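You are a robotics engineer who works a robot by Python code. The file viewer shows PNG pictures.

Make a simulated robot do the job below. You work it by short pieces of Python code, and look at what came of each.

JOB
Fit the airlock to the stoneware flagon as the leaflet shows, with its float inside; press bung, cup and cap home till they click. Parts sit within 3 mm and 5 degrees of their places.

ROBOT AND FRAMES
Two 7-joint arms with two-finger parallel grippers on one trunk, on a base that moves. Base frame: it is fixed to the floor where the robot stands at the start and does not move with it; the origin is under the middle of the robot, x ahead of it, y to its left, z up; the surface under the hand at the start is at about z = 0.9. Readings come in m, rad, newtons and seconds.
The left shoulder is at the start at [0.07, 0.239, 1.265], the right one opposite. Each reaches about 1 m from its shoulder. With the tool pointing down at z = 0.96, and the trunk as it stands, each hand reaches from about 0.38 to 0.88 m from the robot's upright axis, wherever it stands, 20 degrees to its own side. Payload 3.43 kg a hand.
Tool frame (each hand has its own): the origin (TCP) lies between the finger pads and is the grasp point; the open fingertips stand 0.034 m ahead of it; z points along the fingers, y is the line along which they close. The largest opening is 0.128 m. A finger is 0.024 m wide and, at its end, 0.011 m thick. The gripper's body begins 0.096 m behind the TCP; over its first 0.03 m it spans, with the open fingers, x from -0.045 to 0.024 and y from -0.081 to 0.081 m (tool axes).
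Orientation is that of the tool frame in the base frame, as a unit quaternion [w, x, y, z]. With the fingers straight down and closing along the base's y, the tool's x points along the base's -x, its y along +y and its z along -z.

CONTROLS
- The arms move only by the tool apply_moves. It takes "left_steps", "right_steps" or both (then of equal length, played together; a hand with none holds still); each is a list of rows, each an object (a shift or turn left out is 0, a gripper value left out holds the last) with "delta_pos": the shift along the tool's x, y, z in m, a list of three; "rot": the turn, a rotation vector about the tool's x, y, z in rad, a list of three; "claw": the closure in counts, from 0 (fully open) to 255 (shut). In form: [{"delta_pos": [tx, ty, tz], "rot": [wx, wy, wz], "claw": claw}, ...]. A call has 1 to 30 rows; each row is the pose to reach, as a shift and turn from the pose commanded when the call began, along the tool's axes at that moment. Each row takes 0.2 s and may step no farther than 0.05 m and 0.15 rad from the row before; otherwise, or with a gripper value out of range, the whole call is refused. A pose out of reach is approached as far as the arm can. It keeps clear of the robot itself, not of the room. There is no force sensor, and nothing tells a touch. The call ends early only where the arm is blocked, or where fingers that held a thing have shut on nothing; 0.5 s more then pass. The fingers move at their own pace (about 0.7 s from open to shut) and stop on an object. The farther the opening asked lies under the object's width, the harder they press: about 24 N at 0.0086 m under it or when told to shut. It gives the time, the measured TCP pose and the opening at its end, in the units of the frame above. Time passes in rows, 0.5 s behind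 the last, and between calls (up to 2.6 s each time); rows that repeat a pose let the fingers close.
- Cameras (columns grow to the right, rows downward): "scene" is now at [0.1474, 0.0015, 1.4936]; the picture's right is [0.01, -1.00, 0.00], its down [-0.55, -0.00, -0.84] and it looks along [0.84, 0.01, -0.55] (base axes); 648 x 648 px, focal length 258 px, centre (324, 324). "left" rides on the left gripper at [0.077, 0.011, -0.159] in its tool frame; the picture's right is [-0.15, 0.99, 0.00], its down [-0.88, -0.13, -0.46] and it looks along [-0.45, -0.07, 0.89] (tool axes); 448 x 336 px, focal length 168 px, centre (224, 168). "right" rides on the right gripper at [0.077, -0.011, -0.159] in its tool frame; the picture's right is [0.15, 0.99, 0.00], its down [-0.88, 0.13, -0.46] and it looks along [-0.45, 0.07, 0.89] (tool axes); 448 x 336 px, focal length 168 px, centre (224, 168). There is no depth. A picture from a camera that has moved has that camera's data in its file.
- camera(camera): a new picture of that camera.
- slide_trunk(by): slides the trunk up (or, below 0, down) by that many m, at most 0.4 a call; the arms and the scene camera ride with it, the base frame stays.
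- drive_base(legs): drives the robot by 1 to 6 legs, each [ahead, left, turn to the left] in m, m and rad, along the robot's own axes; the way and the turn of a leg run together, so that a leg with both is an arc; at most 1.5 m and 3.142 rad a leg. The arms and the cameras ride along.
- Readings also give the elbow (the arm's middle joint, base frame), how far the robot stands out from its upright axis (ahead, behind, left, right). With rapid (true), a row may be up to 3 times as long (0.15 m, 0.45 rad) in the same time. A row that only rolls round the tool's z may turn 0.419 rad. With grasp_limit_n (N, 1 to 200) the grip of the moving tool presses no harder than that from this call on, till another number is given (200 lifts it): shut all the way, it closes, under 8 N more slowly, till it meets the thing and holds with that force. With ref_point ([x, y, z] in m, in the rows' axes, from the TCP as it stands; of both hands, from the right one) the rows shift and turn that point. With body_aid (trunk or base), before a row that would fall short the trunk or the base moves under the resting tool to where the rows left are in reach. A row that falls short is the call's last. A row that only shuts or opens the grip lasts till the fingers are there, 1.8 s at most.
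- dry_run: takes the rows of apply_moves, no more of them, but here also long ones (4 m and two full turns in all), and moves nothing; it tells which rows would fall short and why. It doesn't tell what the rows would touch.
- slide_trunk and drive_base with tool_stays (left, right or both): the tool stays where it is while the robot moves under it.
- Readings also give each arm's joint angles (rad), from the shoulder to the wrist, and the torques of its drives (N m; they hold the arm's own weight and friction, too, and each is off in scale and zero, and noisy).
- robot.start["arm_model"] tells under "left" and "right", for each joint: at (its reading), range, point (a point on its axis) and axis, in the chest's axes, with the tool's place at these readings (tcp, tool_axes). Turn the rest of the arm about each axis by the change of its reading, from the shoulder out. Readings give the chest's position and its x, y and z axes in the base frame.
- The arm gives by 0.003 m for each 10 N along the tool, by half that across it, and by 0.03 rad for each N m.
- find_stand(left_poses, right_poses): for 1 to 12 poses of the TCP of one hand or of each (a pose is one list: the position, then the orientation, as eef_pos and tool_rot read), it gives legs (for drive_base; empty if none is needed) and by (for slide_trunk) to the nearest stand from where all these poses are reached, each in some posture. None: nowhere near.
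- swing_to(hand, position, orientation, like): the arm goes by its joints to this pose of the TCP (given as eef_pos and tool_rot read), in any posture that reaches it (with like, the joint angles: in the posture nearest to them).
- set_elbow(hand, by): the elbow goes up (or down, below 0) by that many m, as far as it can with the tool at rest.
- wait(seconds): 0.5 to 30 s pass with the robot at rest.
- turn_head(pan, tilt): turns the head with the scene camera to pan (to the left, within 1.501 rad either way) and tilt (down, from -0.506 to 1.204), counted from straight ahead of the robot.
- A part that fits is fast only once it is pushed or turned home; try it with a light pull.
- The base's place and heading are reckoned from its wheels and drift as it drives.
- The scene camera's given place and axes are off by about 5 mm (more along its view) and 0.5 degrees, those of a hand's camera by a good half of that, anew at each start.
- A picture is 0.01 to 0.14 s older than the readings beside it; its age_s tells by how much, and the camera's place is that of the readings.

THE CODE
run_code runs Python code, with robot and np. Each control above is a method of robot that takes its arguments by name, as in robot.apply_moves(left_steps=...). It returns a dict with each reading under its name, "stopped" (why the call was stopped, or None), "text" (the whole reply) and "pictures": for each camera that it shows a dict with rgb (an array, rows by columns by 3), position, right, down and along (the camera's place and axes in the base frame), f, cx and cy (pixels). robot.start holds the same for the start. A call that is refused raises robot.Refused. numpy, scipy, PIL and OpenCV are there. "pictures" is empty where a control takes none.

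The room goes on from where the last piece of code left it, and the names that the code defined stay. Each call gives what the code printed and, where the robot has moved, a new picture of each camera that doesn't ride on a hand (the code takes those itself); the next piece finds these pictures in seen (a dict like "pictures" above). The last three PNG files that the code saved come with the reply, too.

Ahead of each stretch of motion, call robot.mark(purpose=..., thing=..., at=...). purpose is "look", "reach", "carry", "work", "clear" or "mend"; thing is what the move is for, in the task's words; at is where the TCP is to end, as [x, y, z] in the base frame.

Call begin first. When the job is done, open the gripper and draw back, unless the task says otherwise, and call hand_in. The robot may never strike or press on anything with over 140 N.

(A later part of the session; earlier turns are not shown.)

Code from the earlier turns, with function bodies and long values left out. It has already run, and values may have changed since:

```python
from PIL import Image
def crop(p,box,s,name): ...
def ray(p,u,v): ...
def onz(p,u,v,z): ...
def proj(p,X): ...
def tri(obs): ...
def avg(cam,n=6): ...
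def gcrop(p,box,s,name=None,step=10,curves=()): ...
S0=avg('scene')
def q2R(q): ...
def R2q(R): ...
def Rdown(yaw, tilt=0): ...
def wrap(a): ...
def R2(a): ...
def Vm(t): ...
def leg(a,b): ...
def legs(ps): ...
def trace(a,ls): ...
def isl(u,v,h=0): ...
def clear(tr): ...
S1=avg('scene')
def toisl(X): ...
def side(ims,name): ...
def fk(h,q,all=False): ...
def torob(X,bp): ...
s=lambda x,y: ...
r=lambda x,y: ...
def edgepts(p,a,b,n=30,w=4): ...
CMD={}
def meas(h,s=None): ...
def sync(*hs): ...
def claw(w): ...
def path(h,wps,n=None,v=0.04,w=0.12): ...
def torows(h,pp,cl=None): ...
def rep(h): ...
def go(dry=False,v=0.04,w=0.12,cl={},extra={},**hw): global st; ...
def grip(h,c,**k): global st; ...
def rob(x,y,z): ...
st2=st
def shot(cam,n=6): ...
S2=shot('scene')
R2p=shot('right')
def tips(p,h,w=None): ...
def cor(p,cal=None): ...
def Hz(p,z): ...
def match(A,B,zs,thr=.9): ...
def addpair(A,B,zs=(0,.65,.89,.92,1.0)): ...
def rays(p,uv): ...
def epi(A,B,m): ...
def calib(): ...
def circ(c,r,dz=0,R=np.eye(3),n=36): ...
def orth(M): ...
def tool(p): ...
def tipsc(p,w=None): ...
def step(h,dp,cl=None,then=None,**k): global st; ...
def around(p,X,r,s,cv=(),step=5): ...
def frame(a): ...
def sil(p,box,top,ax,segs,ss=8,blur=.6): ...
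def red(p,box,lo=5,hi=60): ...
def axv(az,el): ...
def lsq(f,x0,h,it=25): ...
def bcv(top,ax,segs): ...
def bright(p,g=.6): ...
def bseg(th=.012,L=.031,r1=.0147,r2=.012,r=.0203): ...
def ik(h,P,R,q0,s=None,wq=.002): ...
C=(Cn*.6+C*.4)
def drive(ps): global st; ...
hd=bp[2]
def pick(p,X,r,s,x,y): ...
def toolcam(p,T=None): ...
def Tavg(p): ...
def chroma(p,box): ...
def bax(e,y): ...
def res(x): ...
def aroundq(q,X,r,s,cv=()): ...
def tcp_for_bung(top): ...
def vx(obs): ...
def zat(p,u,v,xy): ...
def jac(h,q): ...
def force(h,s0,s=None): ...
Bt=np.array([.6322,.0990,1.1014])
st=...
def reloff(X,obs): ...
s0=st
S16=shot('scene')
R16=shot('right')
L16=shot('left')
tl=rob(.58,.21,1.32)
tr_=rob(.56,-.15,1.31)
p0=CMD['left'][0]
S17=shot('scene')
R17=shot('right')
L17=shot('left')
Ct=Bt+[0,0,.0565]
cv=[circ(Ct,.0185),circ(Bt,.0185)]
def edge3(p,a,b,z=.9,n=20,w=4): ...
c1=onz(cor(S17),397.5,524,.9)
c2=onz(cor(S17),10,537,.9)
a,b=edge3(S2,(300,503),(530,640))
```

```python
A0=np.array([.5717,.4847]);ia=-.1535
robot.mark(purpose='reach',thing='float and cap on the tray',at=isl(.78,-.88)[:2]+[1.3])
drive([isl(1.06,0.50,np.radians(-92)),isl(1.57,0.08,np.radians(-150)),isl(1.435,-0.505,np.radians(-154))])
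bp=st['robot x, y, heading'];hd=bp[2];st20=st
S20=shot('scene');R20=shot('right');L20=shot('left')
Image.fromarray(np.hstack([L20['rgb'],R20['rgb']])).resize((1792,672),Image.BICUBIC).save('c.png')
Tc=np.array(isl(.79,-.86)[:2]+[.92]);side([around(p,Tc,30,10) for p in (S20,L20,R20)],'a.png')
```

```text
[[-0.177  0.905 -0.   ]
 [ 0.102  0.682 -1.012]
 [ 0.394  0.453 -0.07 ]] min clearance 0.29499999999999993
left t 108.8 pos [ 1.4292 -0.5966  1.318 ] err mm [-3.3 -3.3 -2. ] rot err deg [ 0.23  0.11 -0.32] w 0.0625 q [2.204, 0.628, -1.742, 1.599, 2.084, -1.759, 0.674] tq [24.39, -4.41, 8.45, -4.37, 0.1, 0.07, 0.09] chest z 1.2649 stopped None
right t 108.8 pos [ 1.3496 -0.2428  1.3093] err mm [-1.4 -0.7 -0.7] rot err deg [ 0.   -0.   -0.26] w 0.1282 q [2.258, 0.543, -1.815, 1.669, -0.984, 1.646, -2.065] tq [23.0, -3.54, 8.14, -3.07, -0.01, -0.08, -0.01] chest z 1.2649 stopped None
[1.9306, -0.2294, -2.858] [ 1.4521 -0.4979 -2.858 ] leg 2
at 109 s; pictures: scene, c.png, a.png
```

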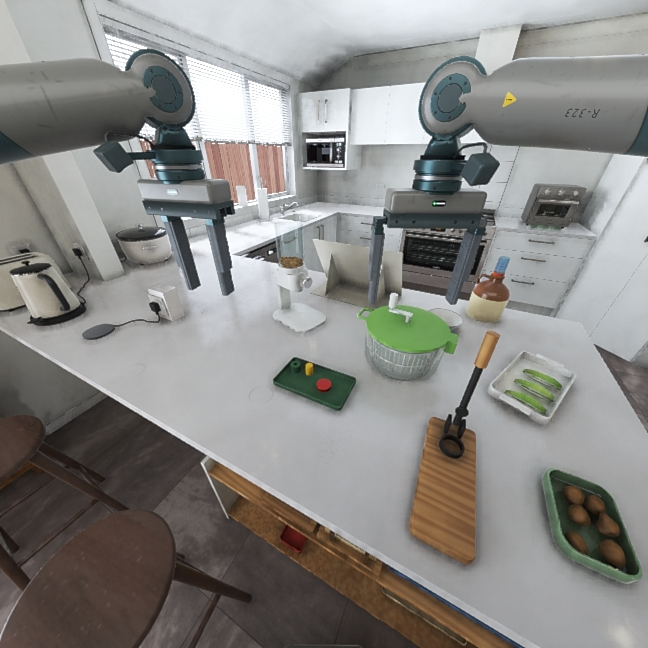

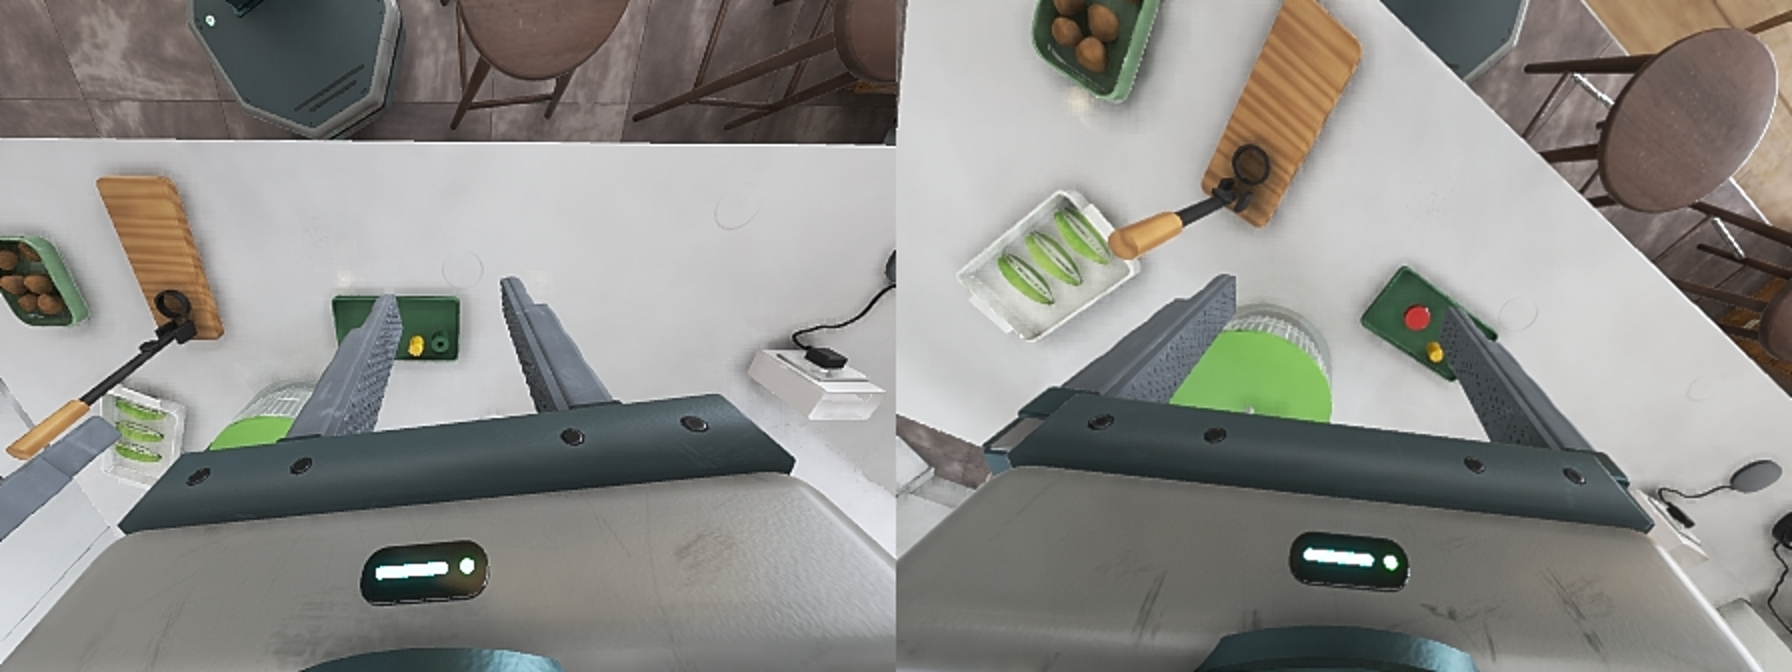

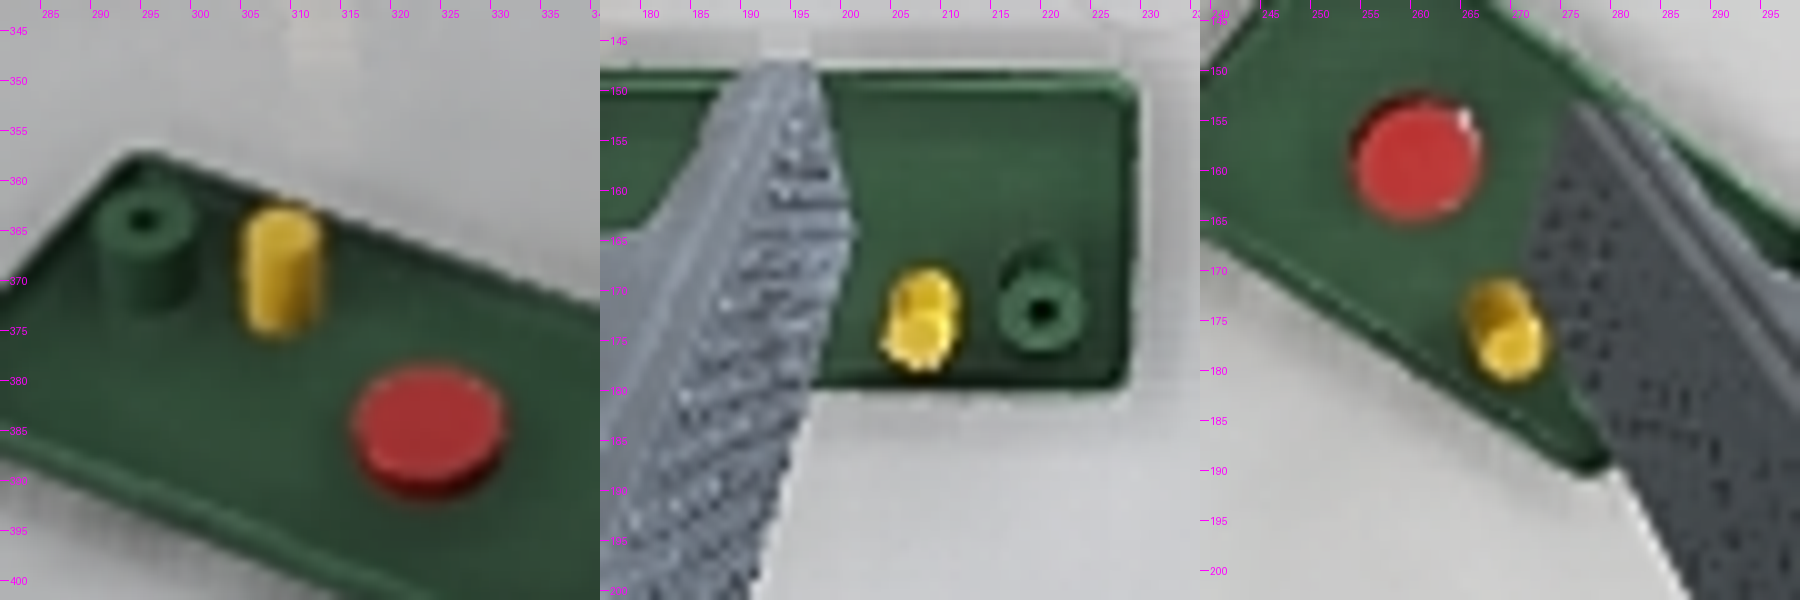

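```python
F,e=tri([pick(S20,Tc,30,10,282,231),pick(L20,Tc,30,10,919-600,339),pick(R20,Tc,30,10,1511-1200,350)]);print(F,e,torob(F,bp))
Ho,e=tri([pick(S20,Tc,30,10,145,221),pick(L20,Tc,30,10,1042-600,311)]);print(Ho,e)
K,e=tri([pick(S20,Tc,30,10,429,423),pick(R20,Tc,30,10,1417-1200,163)]);print(K,e,torob(K,bp))
RF=Rdown(hd-1.33);print('holder in tool',RF.T@(Ho-F))
for h,p in (('left',L20),('right',R20)): CMD[h]=(Tavg(p)[0],orth(Tavg(p)[1]*2+CMD[h][1]))
tg=np.r_[F[:2],.935+.034+.015]
wl=[(tg+[.03,-.01,.14],Rdown(hd-1.1)),(tg,RF)]
t_=robot.dry_run(left_steps=torows('left',path('left',wl+[(tg-[0,0,.03],None)])))['text'];print(t_)
if 'every row' in t_:
    robot.mark(purpose='reach',thing='float',at=[F[0],F[1],.956])
    go(left=wl,cl={'left':claw(.042)})
    S21=shot('scene');R21=shot('right');L21=shot('left')
    cv=[circ(F,.012),circ(F,.012,-.033),tipsc(L21)]
    side([around(S21,F,22,13,cv),around(R21,F,22,13,cv),around(L21,F,32,10,cv)],'a.png')
```

```text
[ 1.2092 -0.4933  0.9356] [array([0.3029, 0.2049]), array([0.0598, 0.0876]), array([0.26  , 0.0871])] [0.7664 0.0515 0.9356]
[ 1.2114 -0.5397  0.9308] [array([ 0.0663, -0.0595]), array([ 0.0333, -0.0681])]
[ 1.2523 -0.4331  0.9124] [array([0.0323, 0.0249]), array([0.0257, 0.0225])] [0.7082 0.0058 0.9124]
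holder in tool [0.0413 0.0214 0.0048]
every row is in reach
left t 112.5 pos [ 1.2088 -0.4924  0.9841] err mm [-0.4  0.9  0.1] rot err deg [-0.3   0.17 -0.2 ] w 0.0422 q [1.599, 0.127, -1.789, 0.929, 1.714, -1.412, -0.541] tq [32.13, 0.75, 8.24, -1.72, 0.01, 0.13, -0.07] chest z 1.2652 stopped None
at 112 s; pictures: scene, a.png
```

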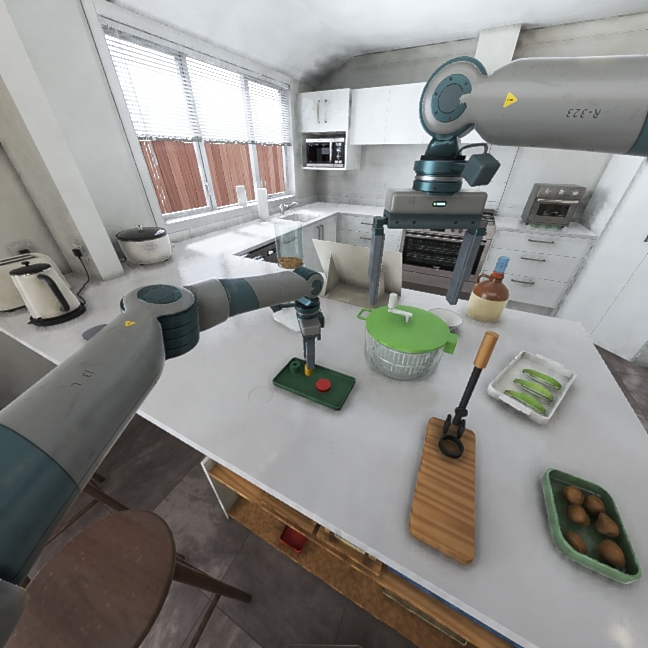

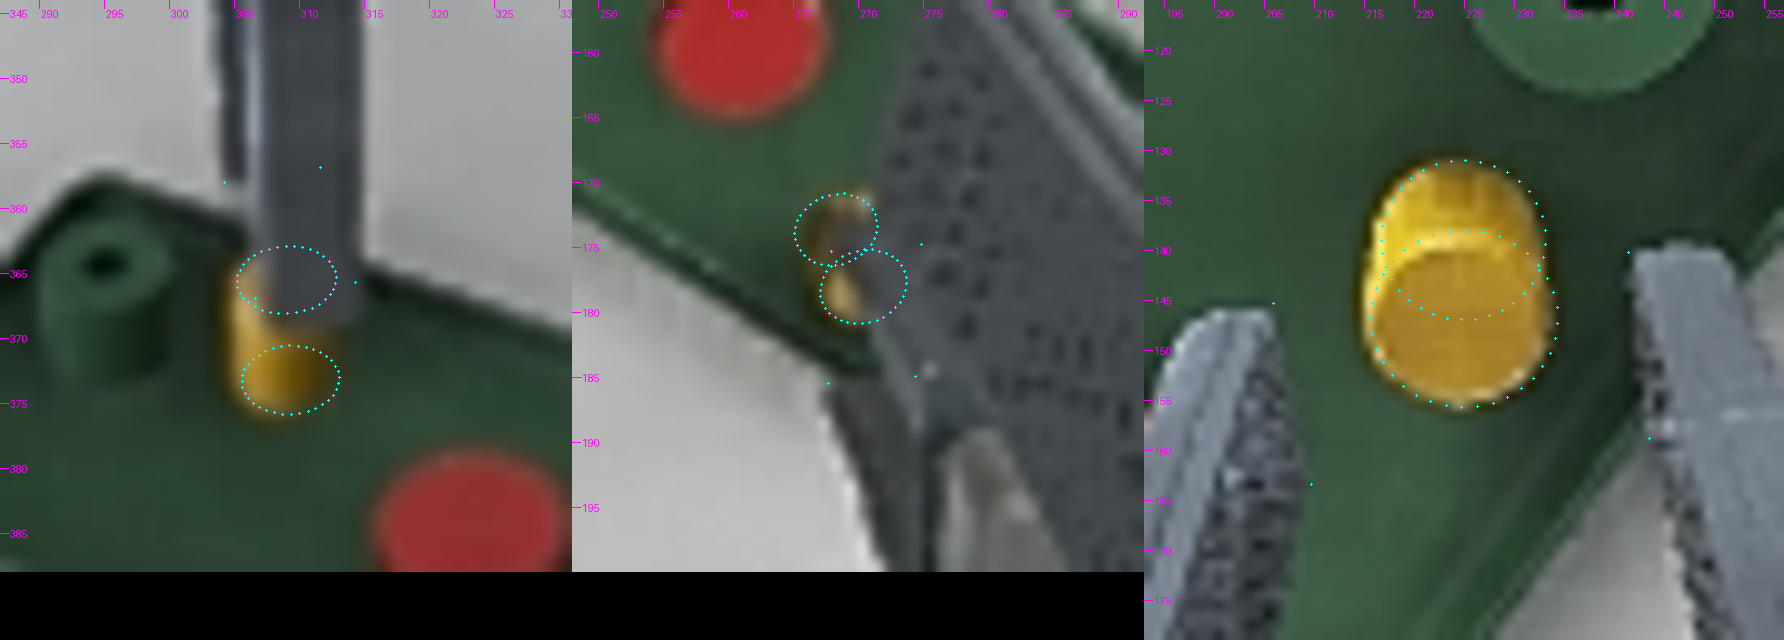

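```python
P,R=tool(L21);d=R.T@(onz(cor(L21),224.4,147.2,.9356)-P);print(d);dd=R@(d*[1,1,0]);dz=.957-Tavg(L21)[0][2]
step('left',[dd*.5+[0,0,dz*.3],dd+[0,0,dz*.75],dd+[0,0,dz]],then=claw(.017))
L22=shot('left')
robot.mark(purpose='carry',thing='float',at=rob(.58,.21,1.33).tolist())
if st['left_gripper_width']>.02: step('left',[[0,0,.005],[0,0,.016],[0,0,.028],[0,0,.035]])
L23=shot('left');S23=shot('scene')
side([gcrop(L22,(195,120,255,180),10),gcrop(L23,(195,120,255,180),10),around(S23,F+[0,0,.02],22,13)],'a.png')
```

```text
[ 0.0009 -0.0008  0.0492]
left t 114.3 pos [ 1.2107 -0.4932  0.9562] err mm [ 0.4  0.5 -0.3] rot err deg [-0.31 -0.08 -0.2 ] w 0.0231 q [1.559, 0.124, -1.791, 0.916, 1.689, -1.388, -0.546] tq [32.41, -0.16, 8.77, -1.89, 0.13, -0.01, -0.1] chest z 1.2652 stopped None
left t 115.7 pos [ 1.2113 -0.4944  0.9917] err mm [ 1.  -0.7  0.2] rot err deg [-0.31 -0.08 -0.2 ] w 0.0231 q [1.618, 0.131, -1.801, 0.935, 1.737, -1.419, -0.541] tq [33.41, -0.2, 8.04, -2.08, 0.15, -0.04, -0.02] chest z 1.2644 stopped None
at 116 s; pictures: scene, a.png
```

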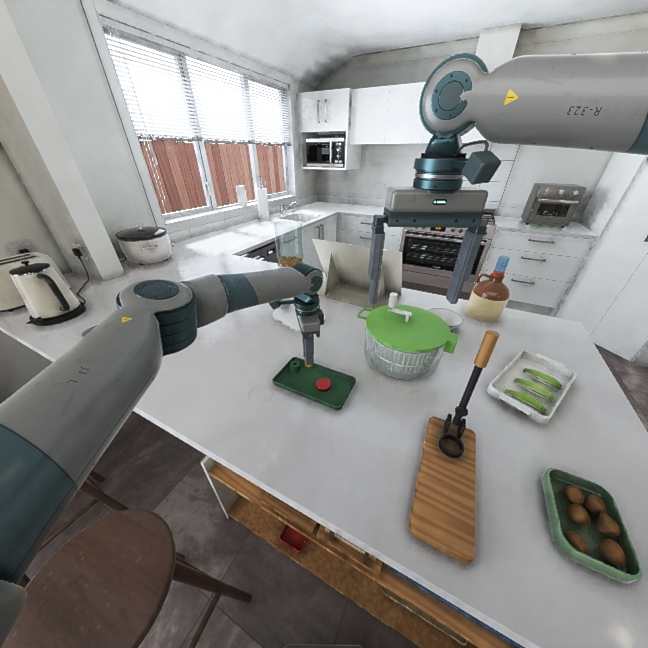

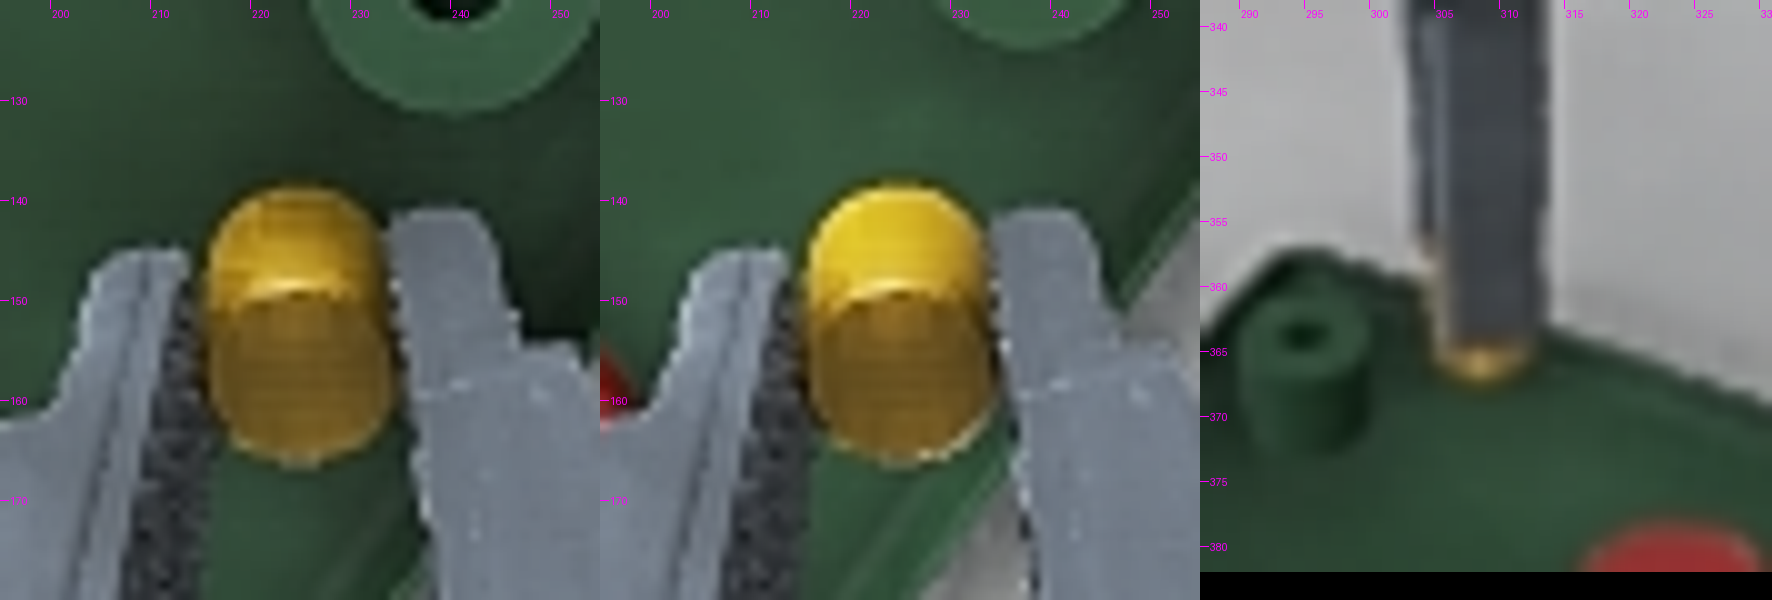

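```python
RK=Rdown(hd+.05);tg=np.r_[K[:2],.9124+.034+.015]
pl=path('left',[(rob(.745,.085,1.11),None),(rob(.60,.23,1.33),None)],14);pl+=[pl[-1]]*6
pr=[CMD['right']]*7+path('right',[(rob(.69,-.03,1.12),RK),(tg,RK)],13)
print(min(np.linalg.norm((a[0]-b[0])[:2]) for a,b in zip(pr,pl)))
a=dict(right_steps=torows('right',pr,claw(.064)),left_steps=torows('left',pl));t_=robot.dry_run(**a)['text'];print(t_)
if 'every row' in t_:
    robot.mark(purpose='reach',thing='cap',at=[K[0],K[1],.938])
    st=robot.apply_moves(**a);CMD['right']=pr[-1];CMD['left']=pl[-1];rep('right');rep('left')
    S24=shot('scene');R24=shot('right');L24=shot('left')
    cv=[circ(K,.0215),circ(K,.0215,-.010),tipsc(R24)]
    side([around(S24,K,22,13,cv),around(R24,K,32,10,cv),around(L24,K,30,10,cv)],'a.png')
    cv=[circ([0,0,.021],.012),circ([0,0,.053],.012)]
    side([aroundq(toolcam(S24,Tavg(L24)),[0,0,.035],24,14,cv),aroundq(toolcam(L24),[0,0,.03],24,14,cv)],'b.png')
```

```text
0.24892293805066806
every row is in reach
right t 120.9 pos [ 1.2524 -0.4344  0.9631] err mm [ 0.1 -1.3  1.7] rot err deg [-0.23 -0.04 -0.25] w 0.0637 q [1.674, 0.096, -1.976, 1.155, -1.309, 1.25, -2.194] tq [30.29, -0.07, 8.02, -1.38, -0.1, -0.06, -0.01] chest z 1.2658 stopped None
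left t 120.9 pos [ 1.4187 -0.6172  1.3282] err mm [-0.2  0.9 -1.8] rot err deg [ 0.    0.   -0.05] w 0.0231 q [2.185, 0.628, -1.71, 1.522, 2.054, -1.819, -0.41] tq [23.7, -4.49, 9.47, -3.55, 0.08, 0.13, -0.03] chest z 1.2658 stopped None
at 121 s; pictures: scene, a.png, b.png
```

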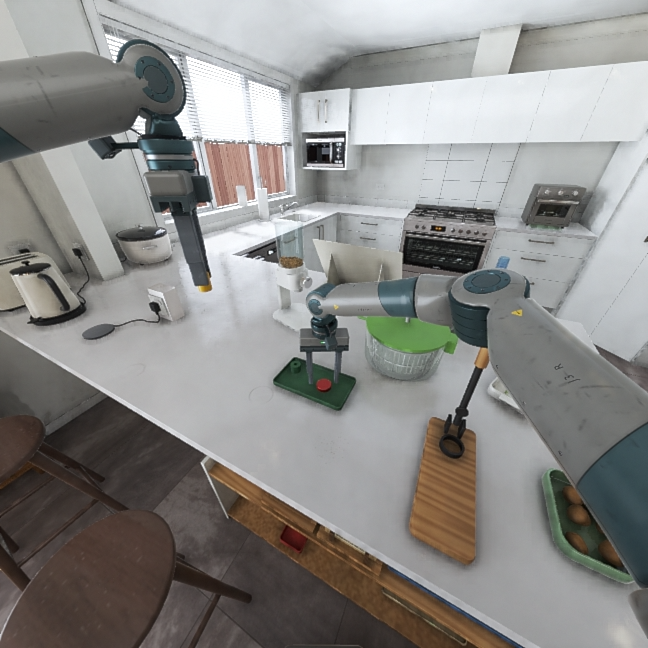

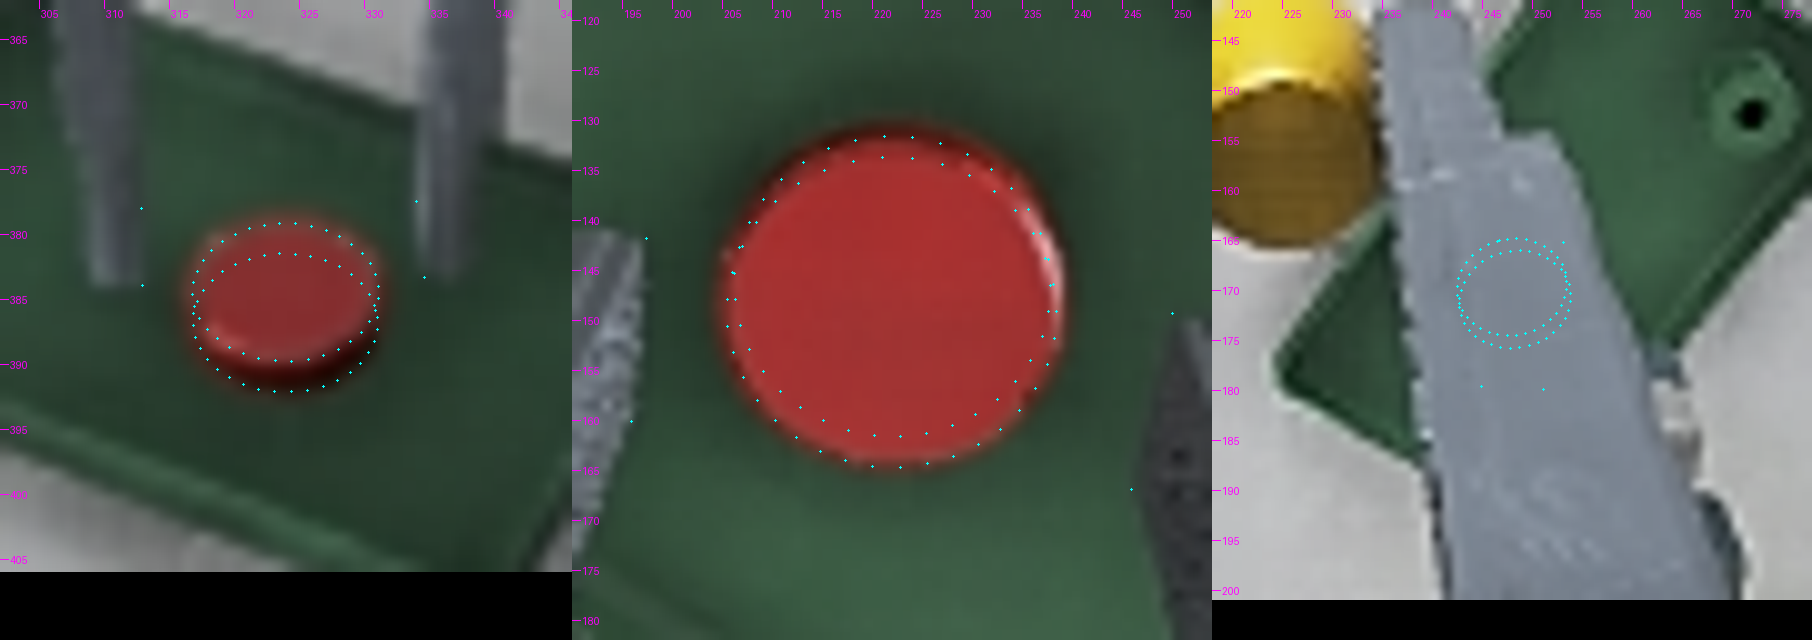

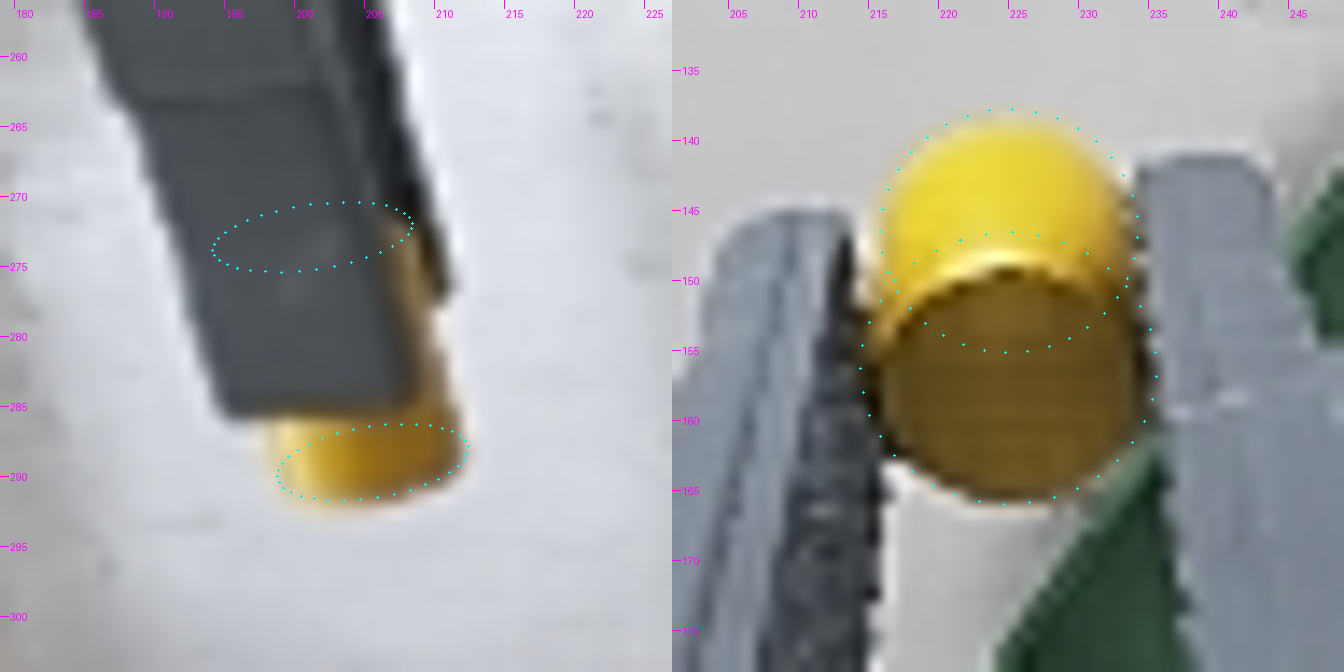

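```python
N,e=tri([(cor(S20),493,334),(cor(R20),(1121-896)/2,245/2),(cor(L20),15/2,450/2)]);print(torob(N,bp),e,torob(st['right_elbow'],bp))
Cx=np.array(st['chest axes']).T;pts=[Cx@p+st['chest position'] for p in fk('right',st['right_joint angles'],True)[2]]
for a,b in zip(pts[1:-1],pts[2:]):
    t=np.clip((N-a)@(b-a)/((b-a)@(b-a)),0,1);print(torob(a,bp),np.linalg.norm(a+t*(b-a)-N))
side([gcrop(cor(L24),(0,0,448,336),3,None,20,[N,np.array(pts)])],'a.png')
side([gcrop(S20,(400,250,560,470),4,None,20),gcrop(cor(S24),(400,250,560,470),4,None,20,[N,np.array(pts[3:])])],'b.png')
```

```text
[ 0.5609 -0.3183  1.2046] [array([ 0.867 , -0.3405]), array([ 1.0548, -1.1501]), array([0.7297, 0.6256])] [ 0.4999 -0.2466  1.2979]
[ 0.0722 -0.2355  1.2662] 0.3757071431114794
[ 0.1994 -0.2482  1.2792] 0.1309532764155954
[ 0.5005 -0.2479  1.297 ] 0.1291938387064585
[ 0.5843 -0.1771  1.2718] 0.15811107023760015
[0.7031 0.0051 1.2008] 0.35334556024216873
at 121 s; pictures: a.png, b.png
```

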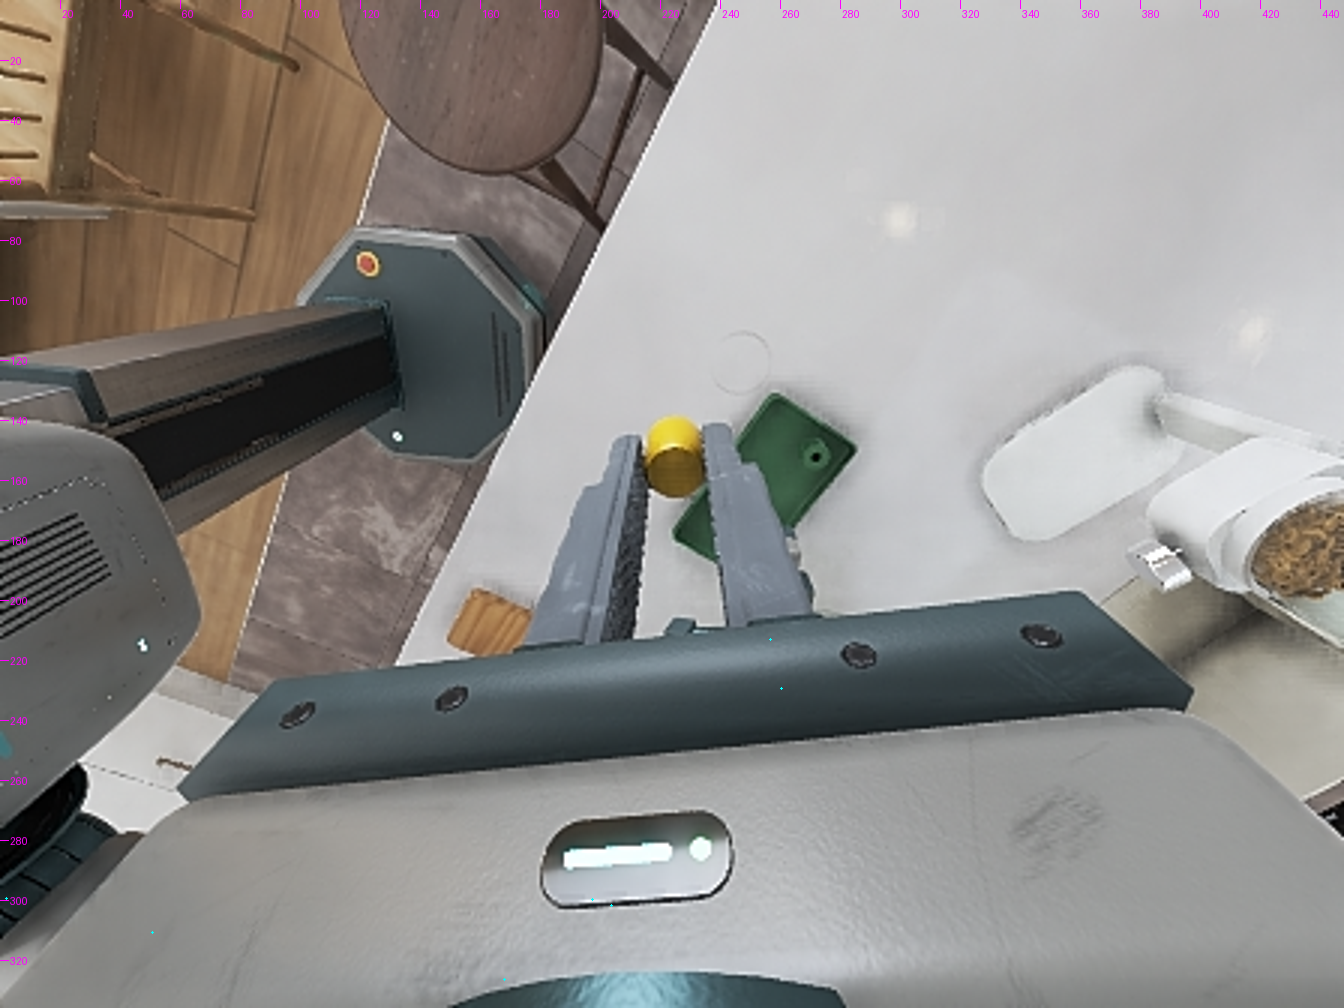

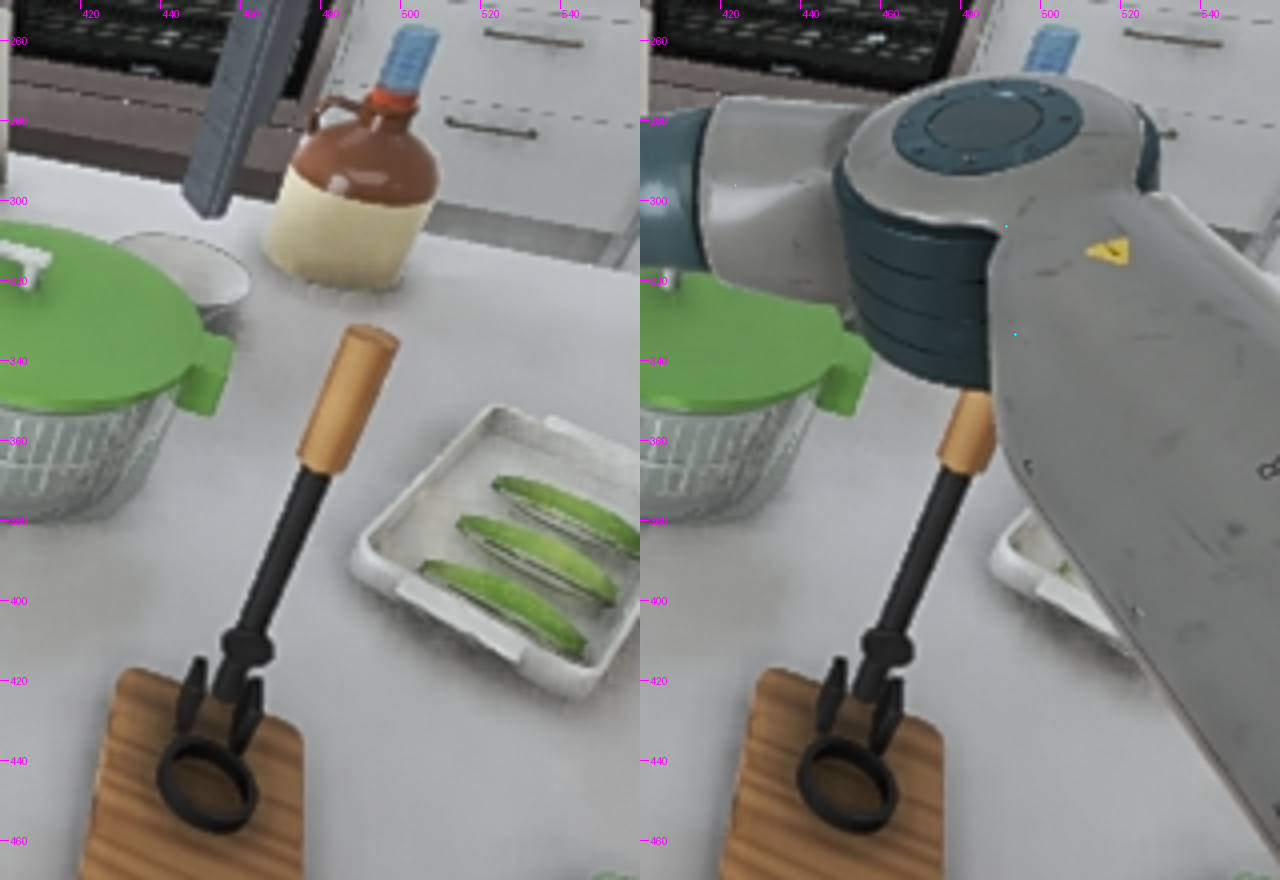

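```python
P,R=tool(R24);d=R.T@(onz(cor(R24),222.0,149.7,.9124)-P);print(d,Tavg(R24)[0]);dd=R@(d*[1,1,0]);dz=.9377-Tavg(R24)[0][2];s0=st
step('right',[dd*.5+[0,0,dz*.35],dd+[0,0,dz*.8],dd+[0,0,dz]]);print(force('right',s0))
R25=shot('right');S25=shot('scene');print(Tavg(R25)[0])
cv=[circ(K,.022),circ(K,.022,-.010),tipsc(R25)]
side([around(S25,K,22,16,cv),around(R25,K,36,10,cv)],'a.png')
```

```text
[ 0.001  -0.0011  0.0487] [ 1.2522 -0.4343  0.9621]
right t 121.8 pos [ 1.2537 -0.4324  0.9379] err mm [ 0.8 -0.6  0.9] rot err deg [-0.23 -0.04 -0.36] w 0.0637 q [1.641, 0.093, -1.986, 1.143, -1.328, 1.227, -2.196] tq [28.73, -0.79, 7.0, -1.33, -0.25, -0.24, -0.1] chest z 1.2658 stopped None
[0.8 0.6 3.2]
[ 1.2533 -0.4325  0.9384]
at 122 s; pictures: scene, a.png
```

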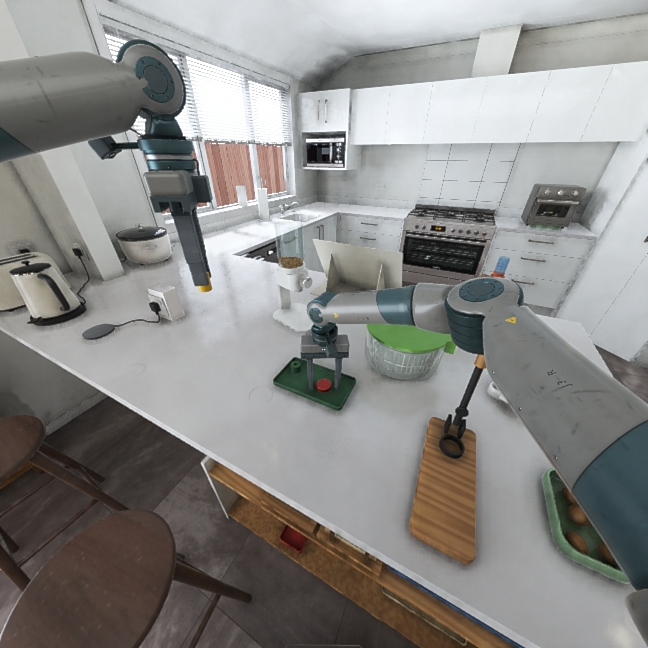

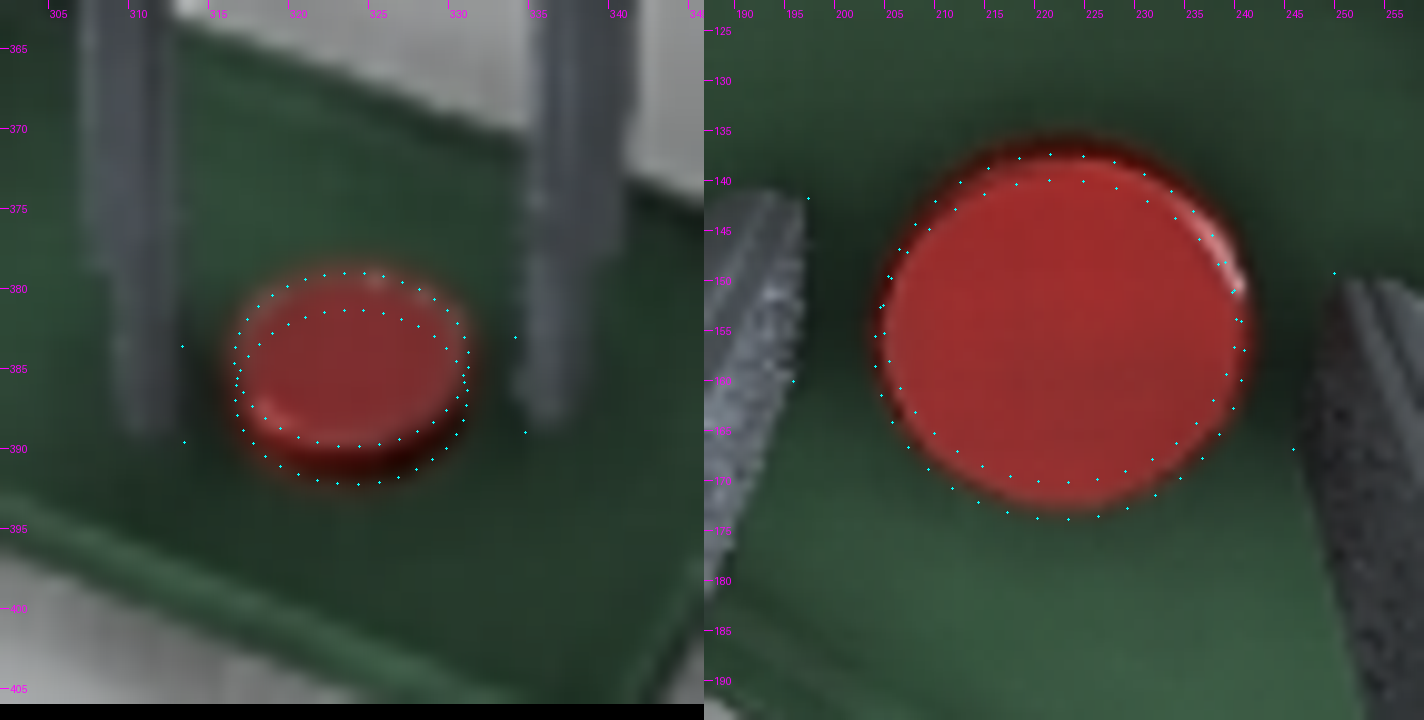

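```python
P,R=tool(R25);d=R.T@(onz(cor(R25),222.8,156.0,.9124+P[2]-Tavg(R25)[0][2])-P);print(d)
step('right',R@(np.clip(d,-.001,.001)*[1,1,0])+[0,0,.0004],then=255);print(force('right',s0))
R26=shot('right')
robot.mark(purpose='carry',thing='cap',at=rob(.57,-.15,1.31).tolist())
if st['right_gripper_width']>.04: step('right',[[0,0,.004],[0,0,.014],[0,0,.024],[0,0,.03]])
R27=shot('right');S27=shot('scene')
side([gcrop(R26,(193,123,253,183),10),gcrop(R27,(193,123,253,183),10),around(S27,K+[0,0,.02],22,13)],'a.png')
```

```text
[0.0019 0.0001 0.026 ]
right t 122.9 pos [ 1.252  -0.434   0.9383] err mm [-1.9 -2.4  0.9] rot err deg [ 0.11  0.02 -0.36] w 0.0436 q [1.642, 0.091, -1.988, 1.145, -1.33, 1.229, -2.19] tq [27.83, -0.42, 6.63, -0.05, 0.18, 0.02, -0.04] chest z 1.2658 stopped None
[-1.3 -0.1  3.8]
right t 124.1 pos [ 1.2529 -0.4326  0.9671] err mm [-1.  -1.  -0.3] rot err deg [ 0.23  0.04 -0.25] w 0.0436 q [1.693, 0.096, -1.99, 1.162, -1.29, 1.251, -2.194] tq [30.21, 0.27, 7.82, -1.69, 0.01, -0.03, -0.04] chest z 1.2656 stopped None
at 124 s; pictures: scene, a.png
```

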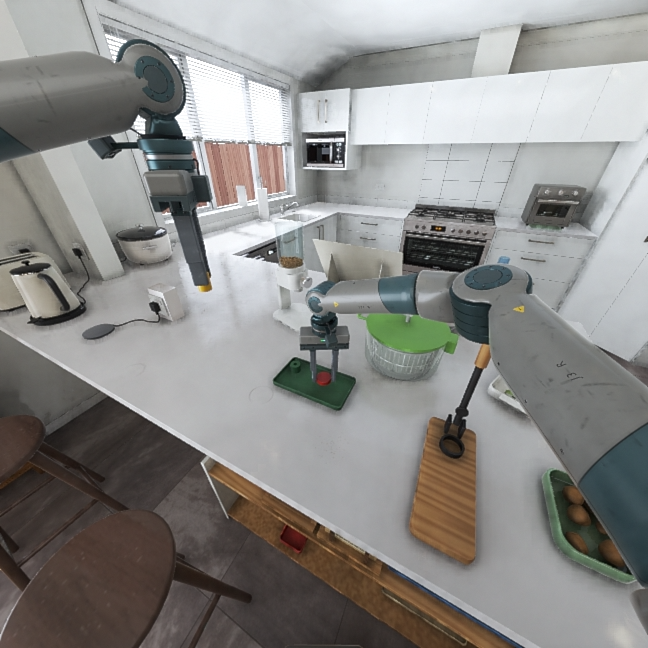

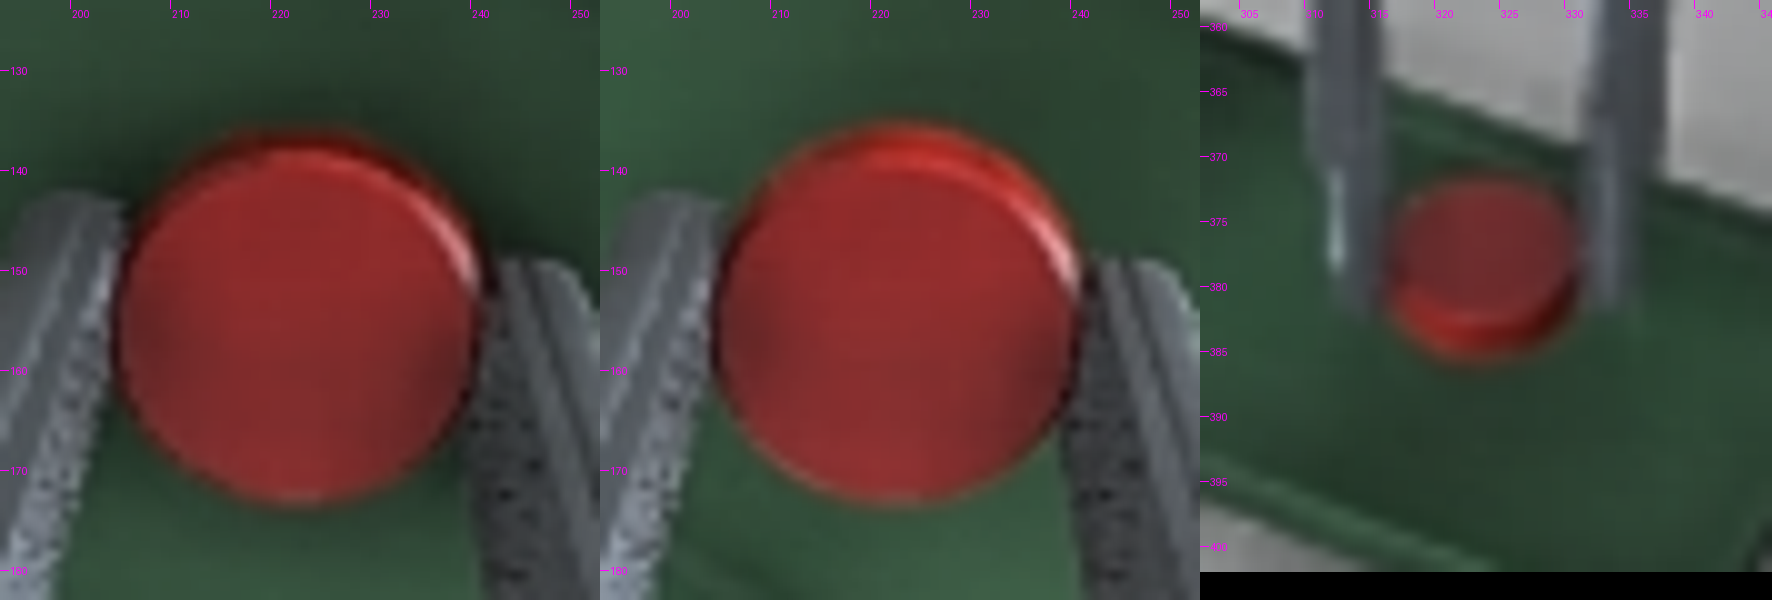

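```python
p0=CMD['right'][0]
go(right=[(p0+[.003,.003,.13],None),(rob(.68,-.03,1.22),None),(rob(.58,-.13,1.31),None)],v=.03)
R28=shot('right');S28=shot('scene');L28=shot('left')
cv=[circ([.0015,0,.0255],.0215),circ([.0015,0,.027],.0225),circ([.0015,0,.0355],.0225)]
side([aroundq(toolcam(S28,Tavg(R28)),[0,0,.03],24,14,cv),aroundq(toolcam(R28),[0,0,.03],26,13,cv),gcrop(L28,(200,125,250,175),10)],'a.png')
a,b=edge3(S28,(300,507),(505,640),w=8);ia2=np.arctan2(*(b-a)[1::-1])-np.pi/2;print(a,b,ia2)
print(toisl(Ho),toisl(onz(cor(S28),504,257.5,1.158)))
```

```text
right t 127.9 pos [ 1.3379 -0.2661  1.3112] err mm [0.4 0.8 1.2] rot err deg [ 0.11  0.02 -0.25] w 0.0436 q [2.225, 0.487, -1.791, 1.59, -1.0, 1.665, -2.124] tq [23.46, -2.85, 8.13, -3.68, -0.04, -0.06, -0.07] chest z 1.2653 stopped None
[ 1.5783 -0.3903  0.9   ] [ 1.6421 -0.0387  0.9   ] -0.17966232282913075
[ 0.7888 -0.9145  0.9308] [ 0.1168 -0.3511  1.158 ]
at 128 s; pictures: scene, a.png
```

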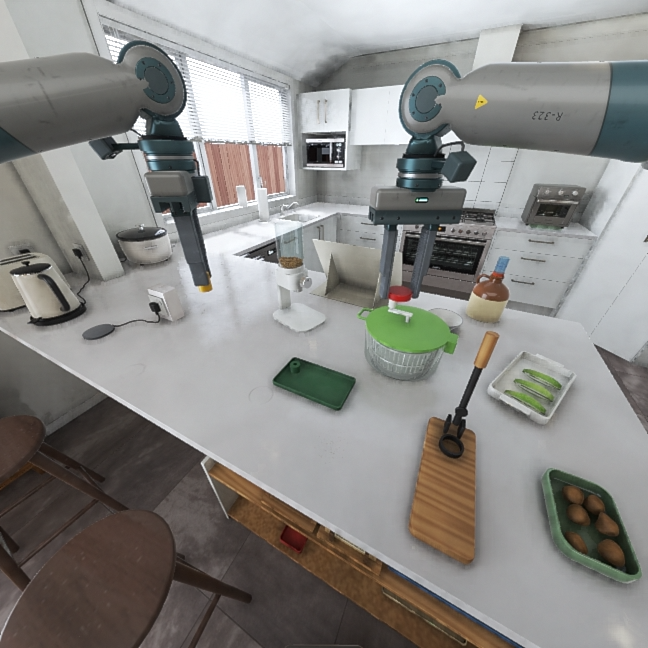

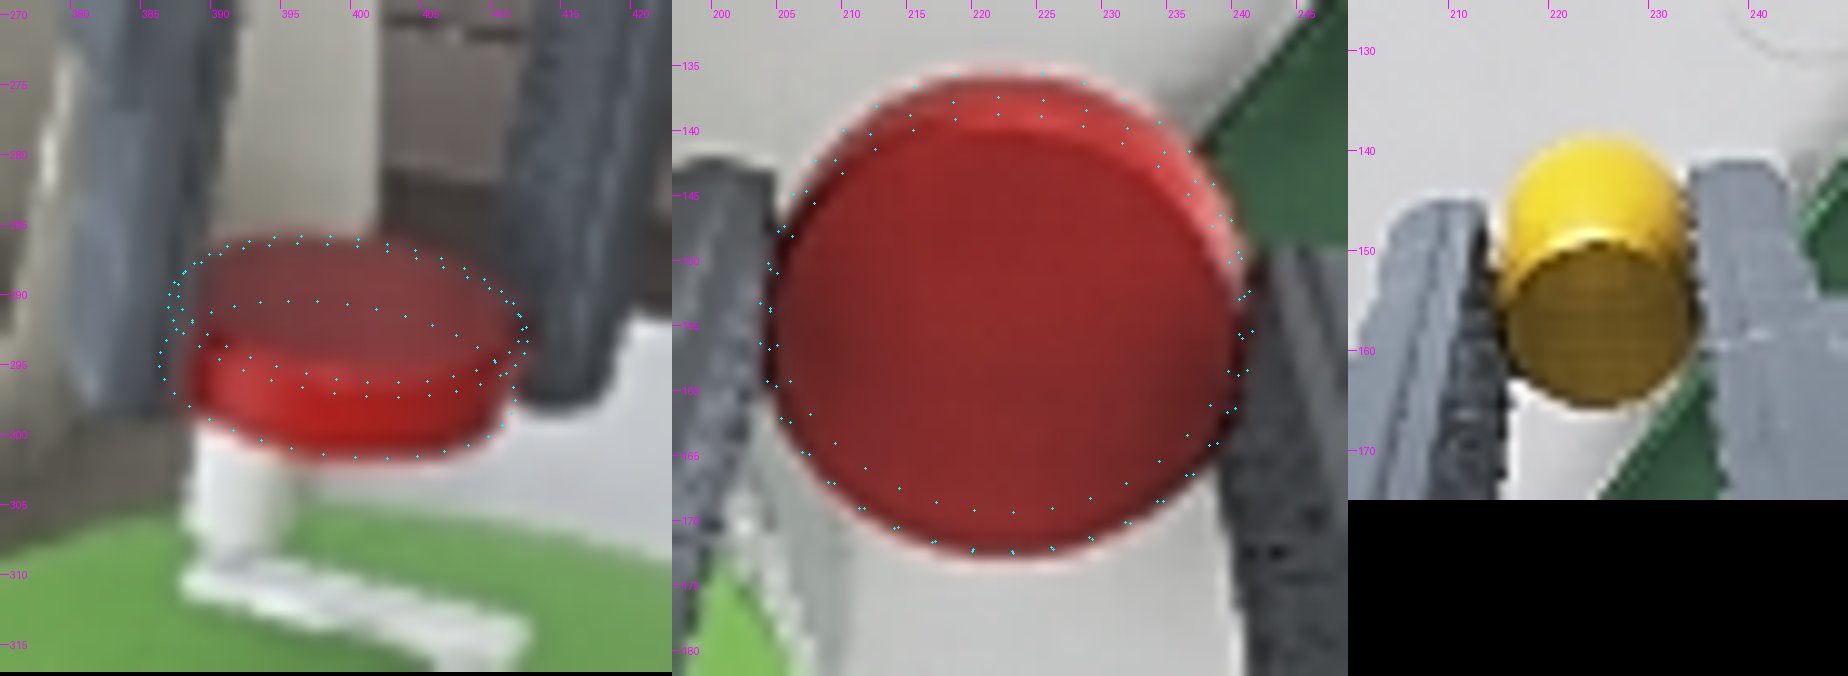

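```python
ia=-.180;A0=Ho[:2]-R2(ia)@[.78,-.934];print(toisl(onz(cor(S28),504,257.5,1.158)),toisl(a))
Ct=np.array(isl(.119,-.372)[:2]+[1.158])
robot.mark(purpose='carry',thing='float and cap',at=(Ct+[0,0,.15]).tolist())
drive([isl(1.57,0.08,np.radians(-150)),isl(1.06,0.50,np.radians(-92)),isl(.19,.355,np.radians(-95))])
bp=st['robot x, y, heading'];hd=bp[2]
S30=shot('scene');R30=shot('right');L30=shot('left')
Image.fromarray(np.hstack([L30['rgb'],R30['rgb']])).resize((1792,672),Image.BICUBIC).save('c.png')
side([around(p,Ct-[0,0,.02],30,14) for p in (S30,R30)],'a.png')
```

```text
[ 0.0933 -0.3885  1.158 ] [ 1.1142 -0.7213  0.9   ]
[[-0.396 -0.445  0.06 ]
 [-0.102 -0.682  1.012]
 [ 0.198 -0.86  -0.052]] min clearance 0.2920140926050756
left t 139.1 pos [0.9001 0.2253 1.3296] err mm [ 2.4  4.6 -0.4] rot err deg [ 0.11 -0.12 -0.03] w 0.0231 q [2.183, 0.628, -1.71, 1.52, 2.054, -1.817, -0.412] tq [24.35, -4.83, 8.4, -3.95, -0.01, 0.21, -0.11] chest z 1.2656 stopped None
right t 139.1 pos [0.5619 0.3489 1.3112] err mm [2.1 2.5 1.2] rot err deg [-0.07  0.09 -0.05] w 0.0436 q [2.225, 0.485, -1.791, 1.588, -1.002, 1.665, -2.124] tq [23.2, -2.79, 7.49, -3.68, -0.17, -0.09, -0.11] chest z 1.2656 stopped None
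[0.8554, 0.8619, -1.871] [ 0.1788  0.3812 -1.871 ] leg 2
at 139 s; pictures: scene, c.png, a.png
```

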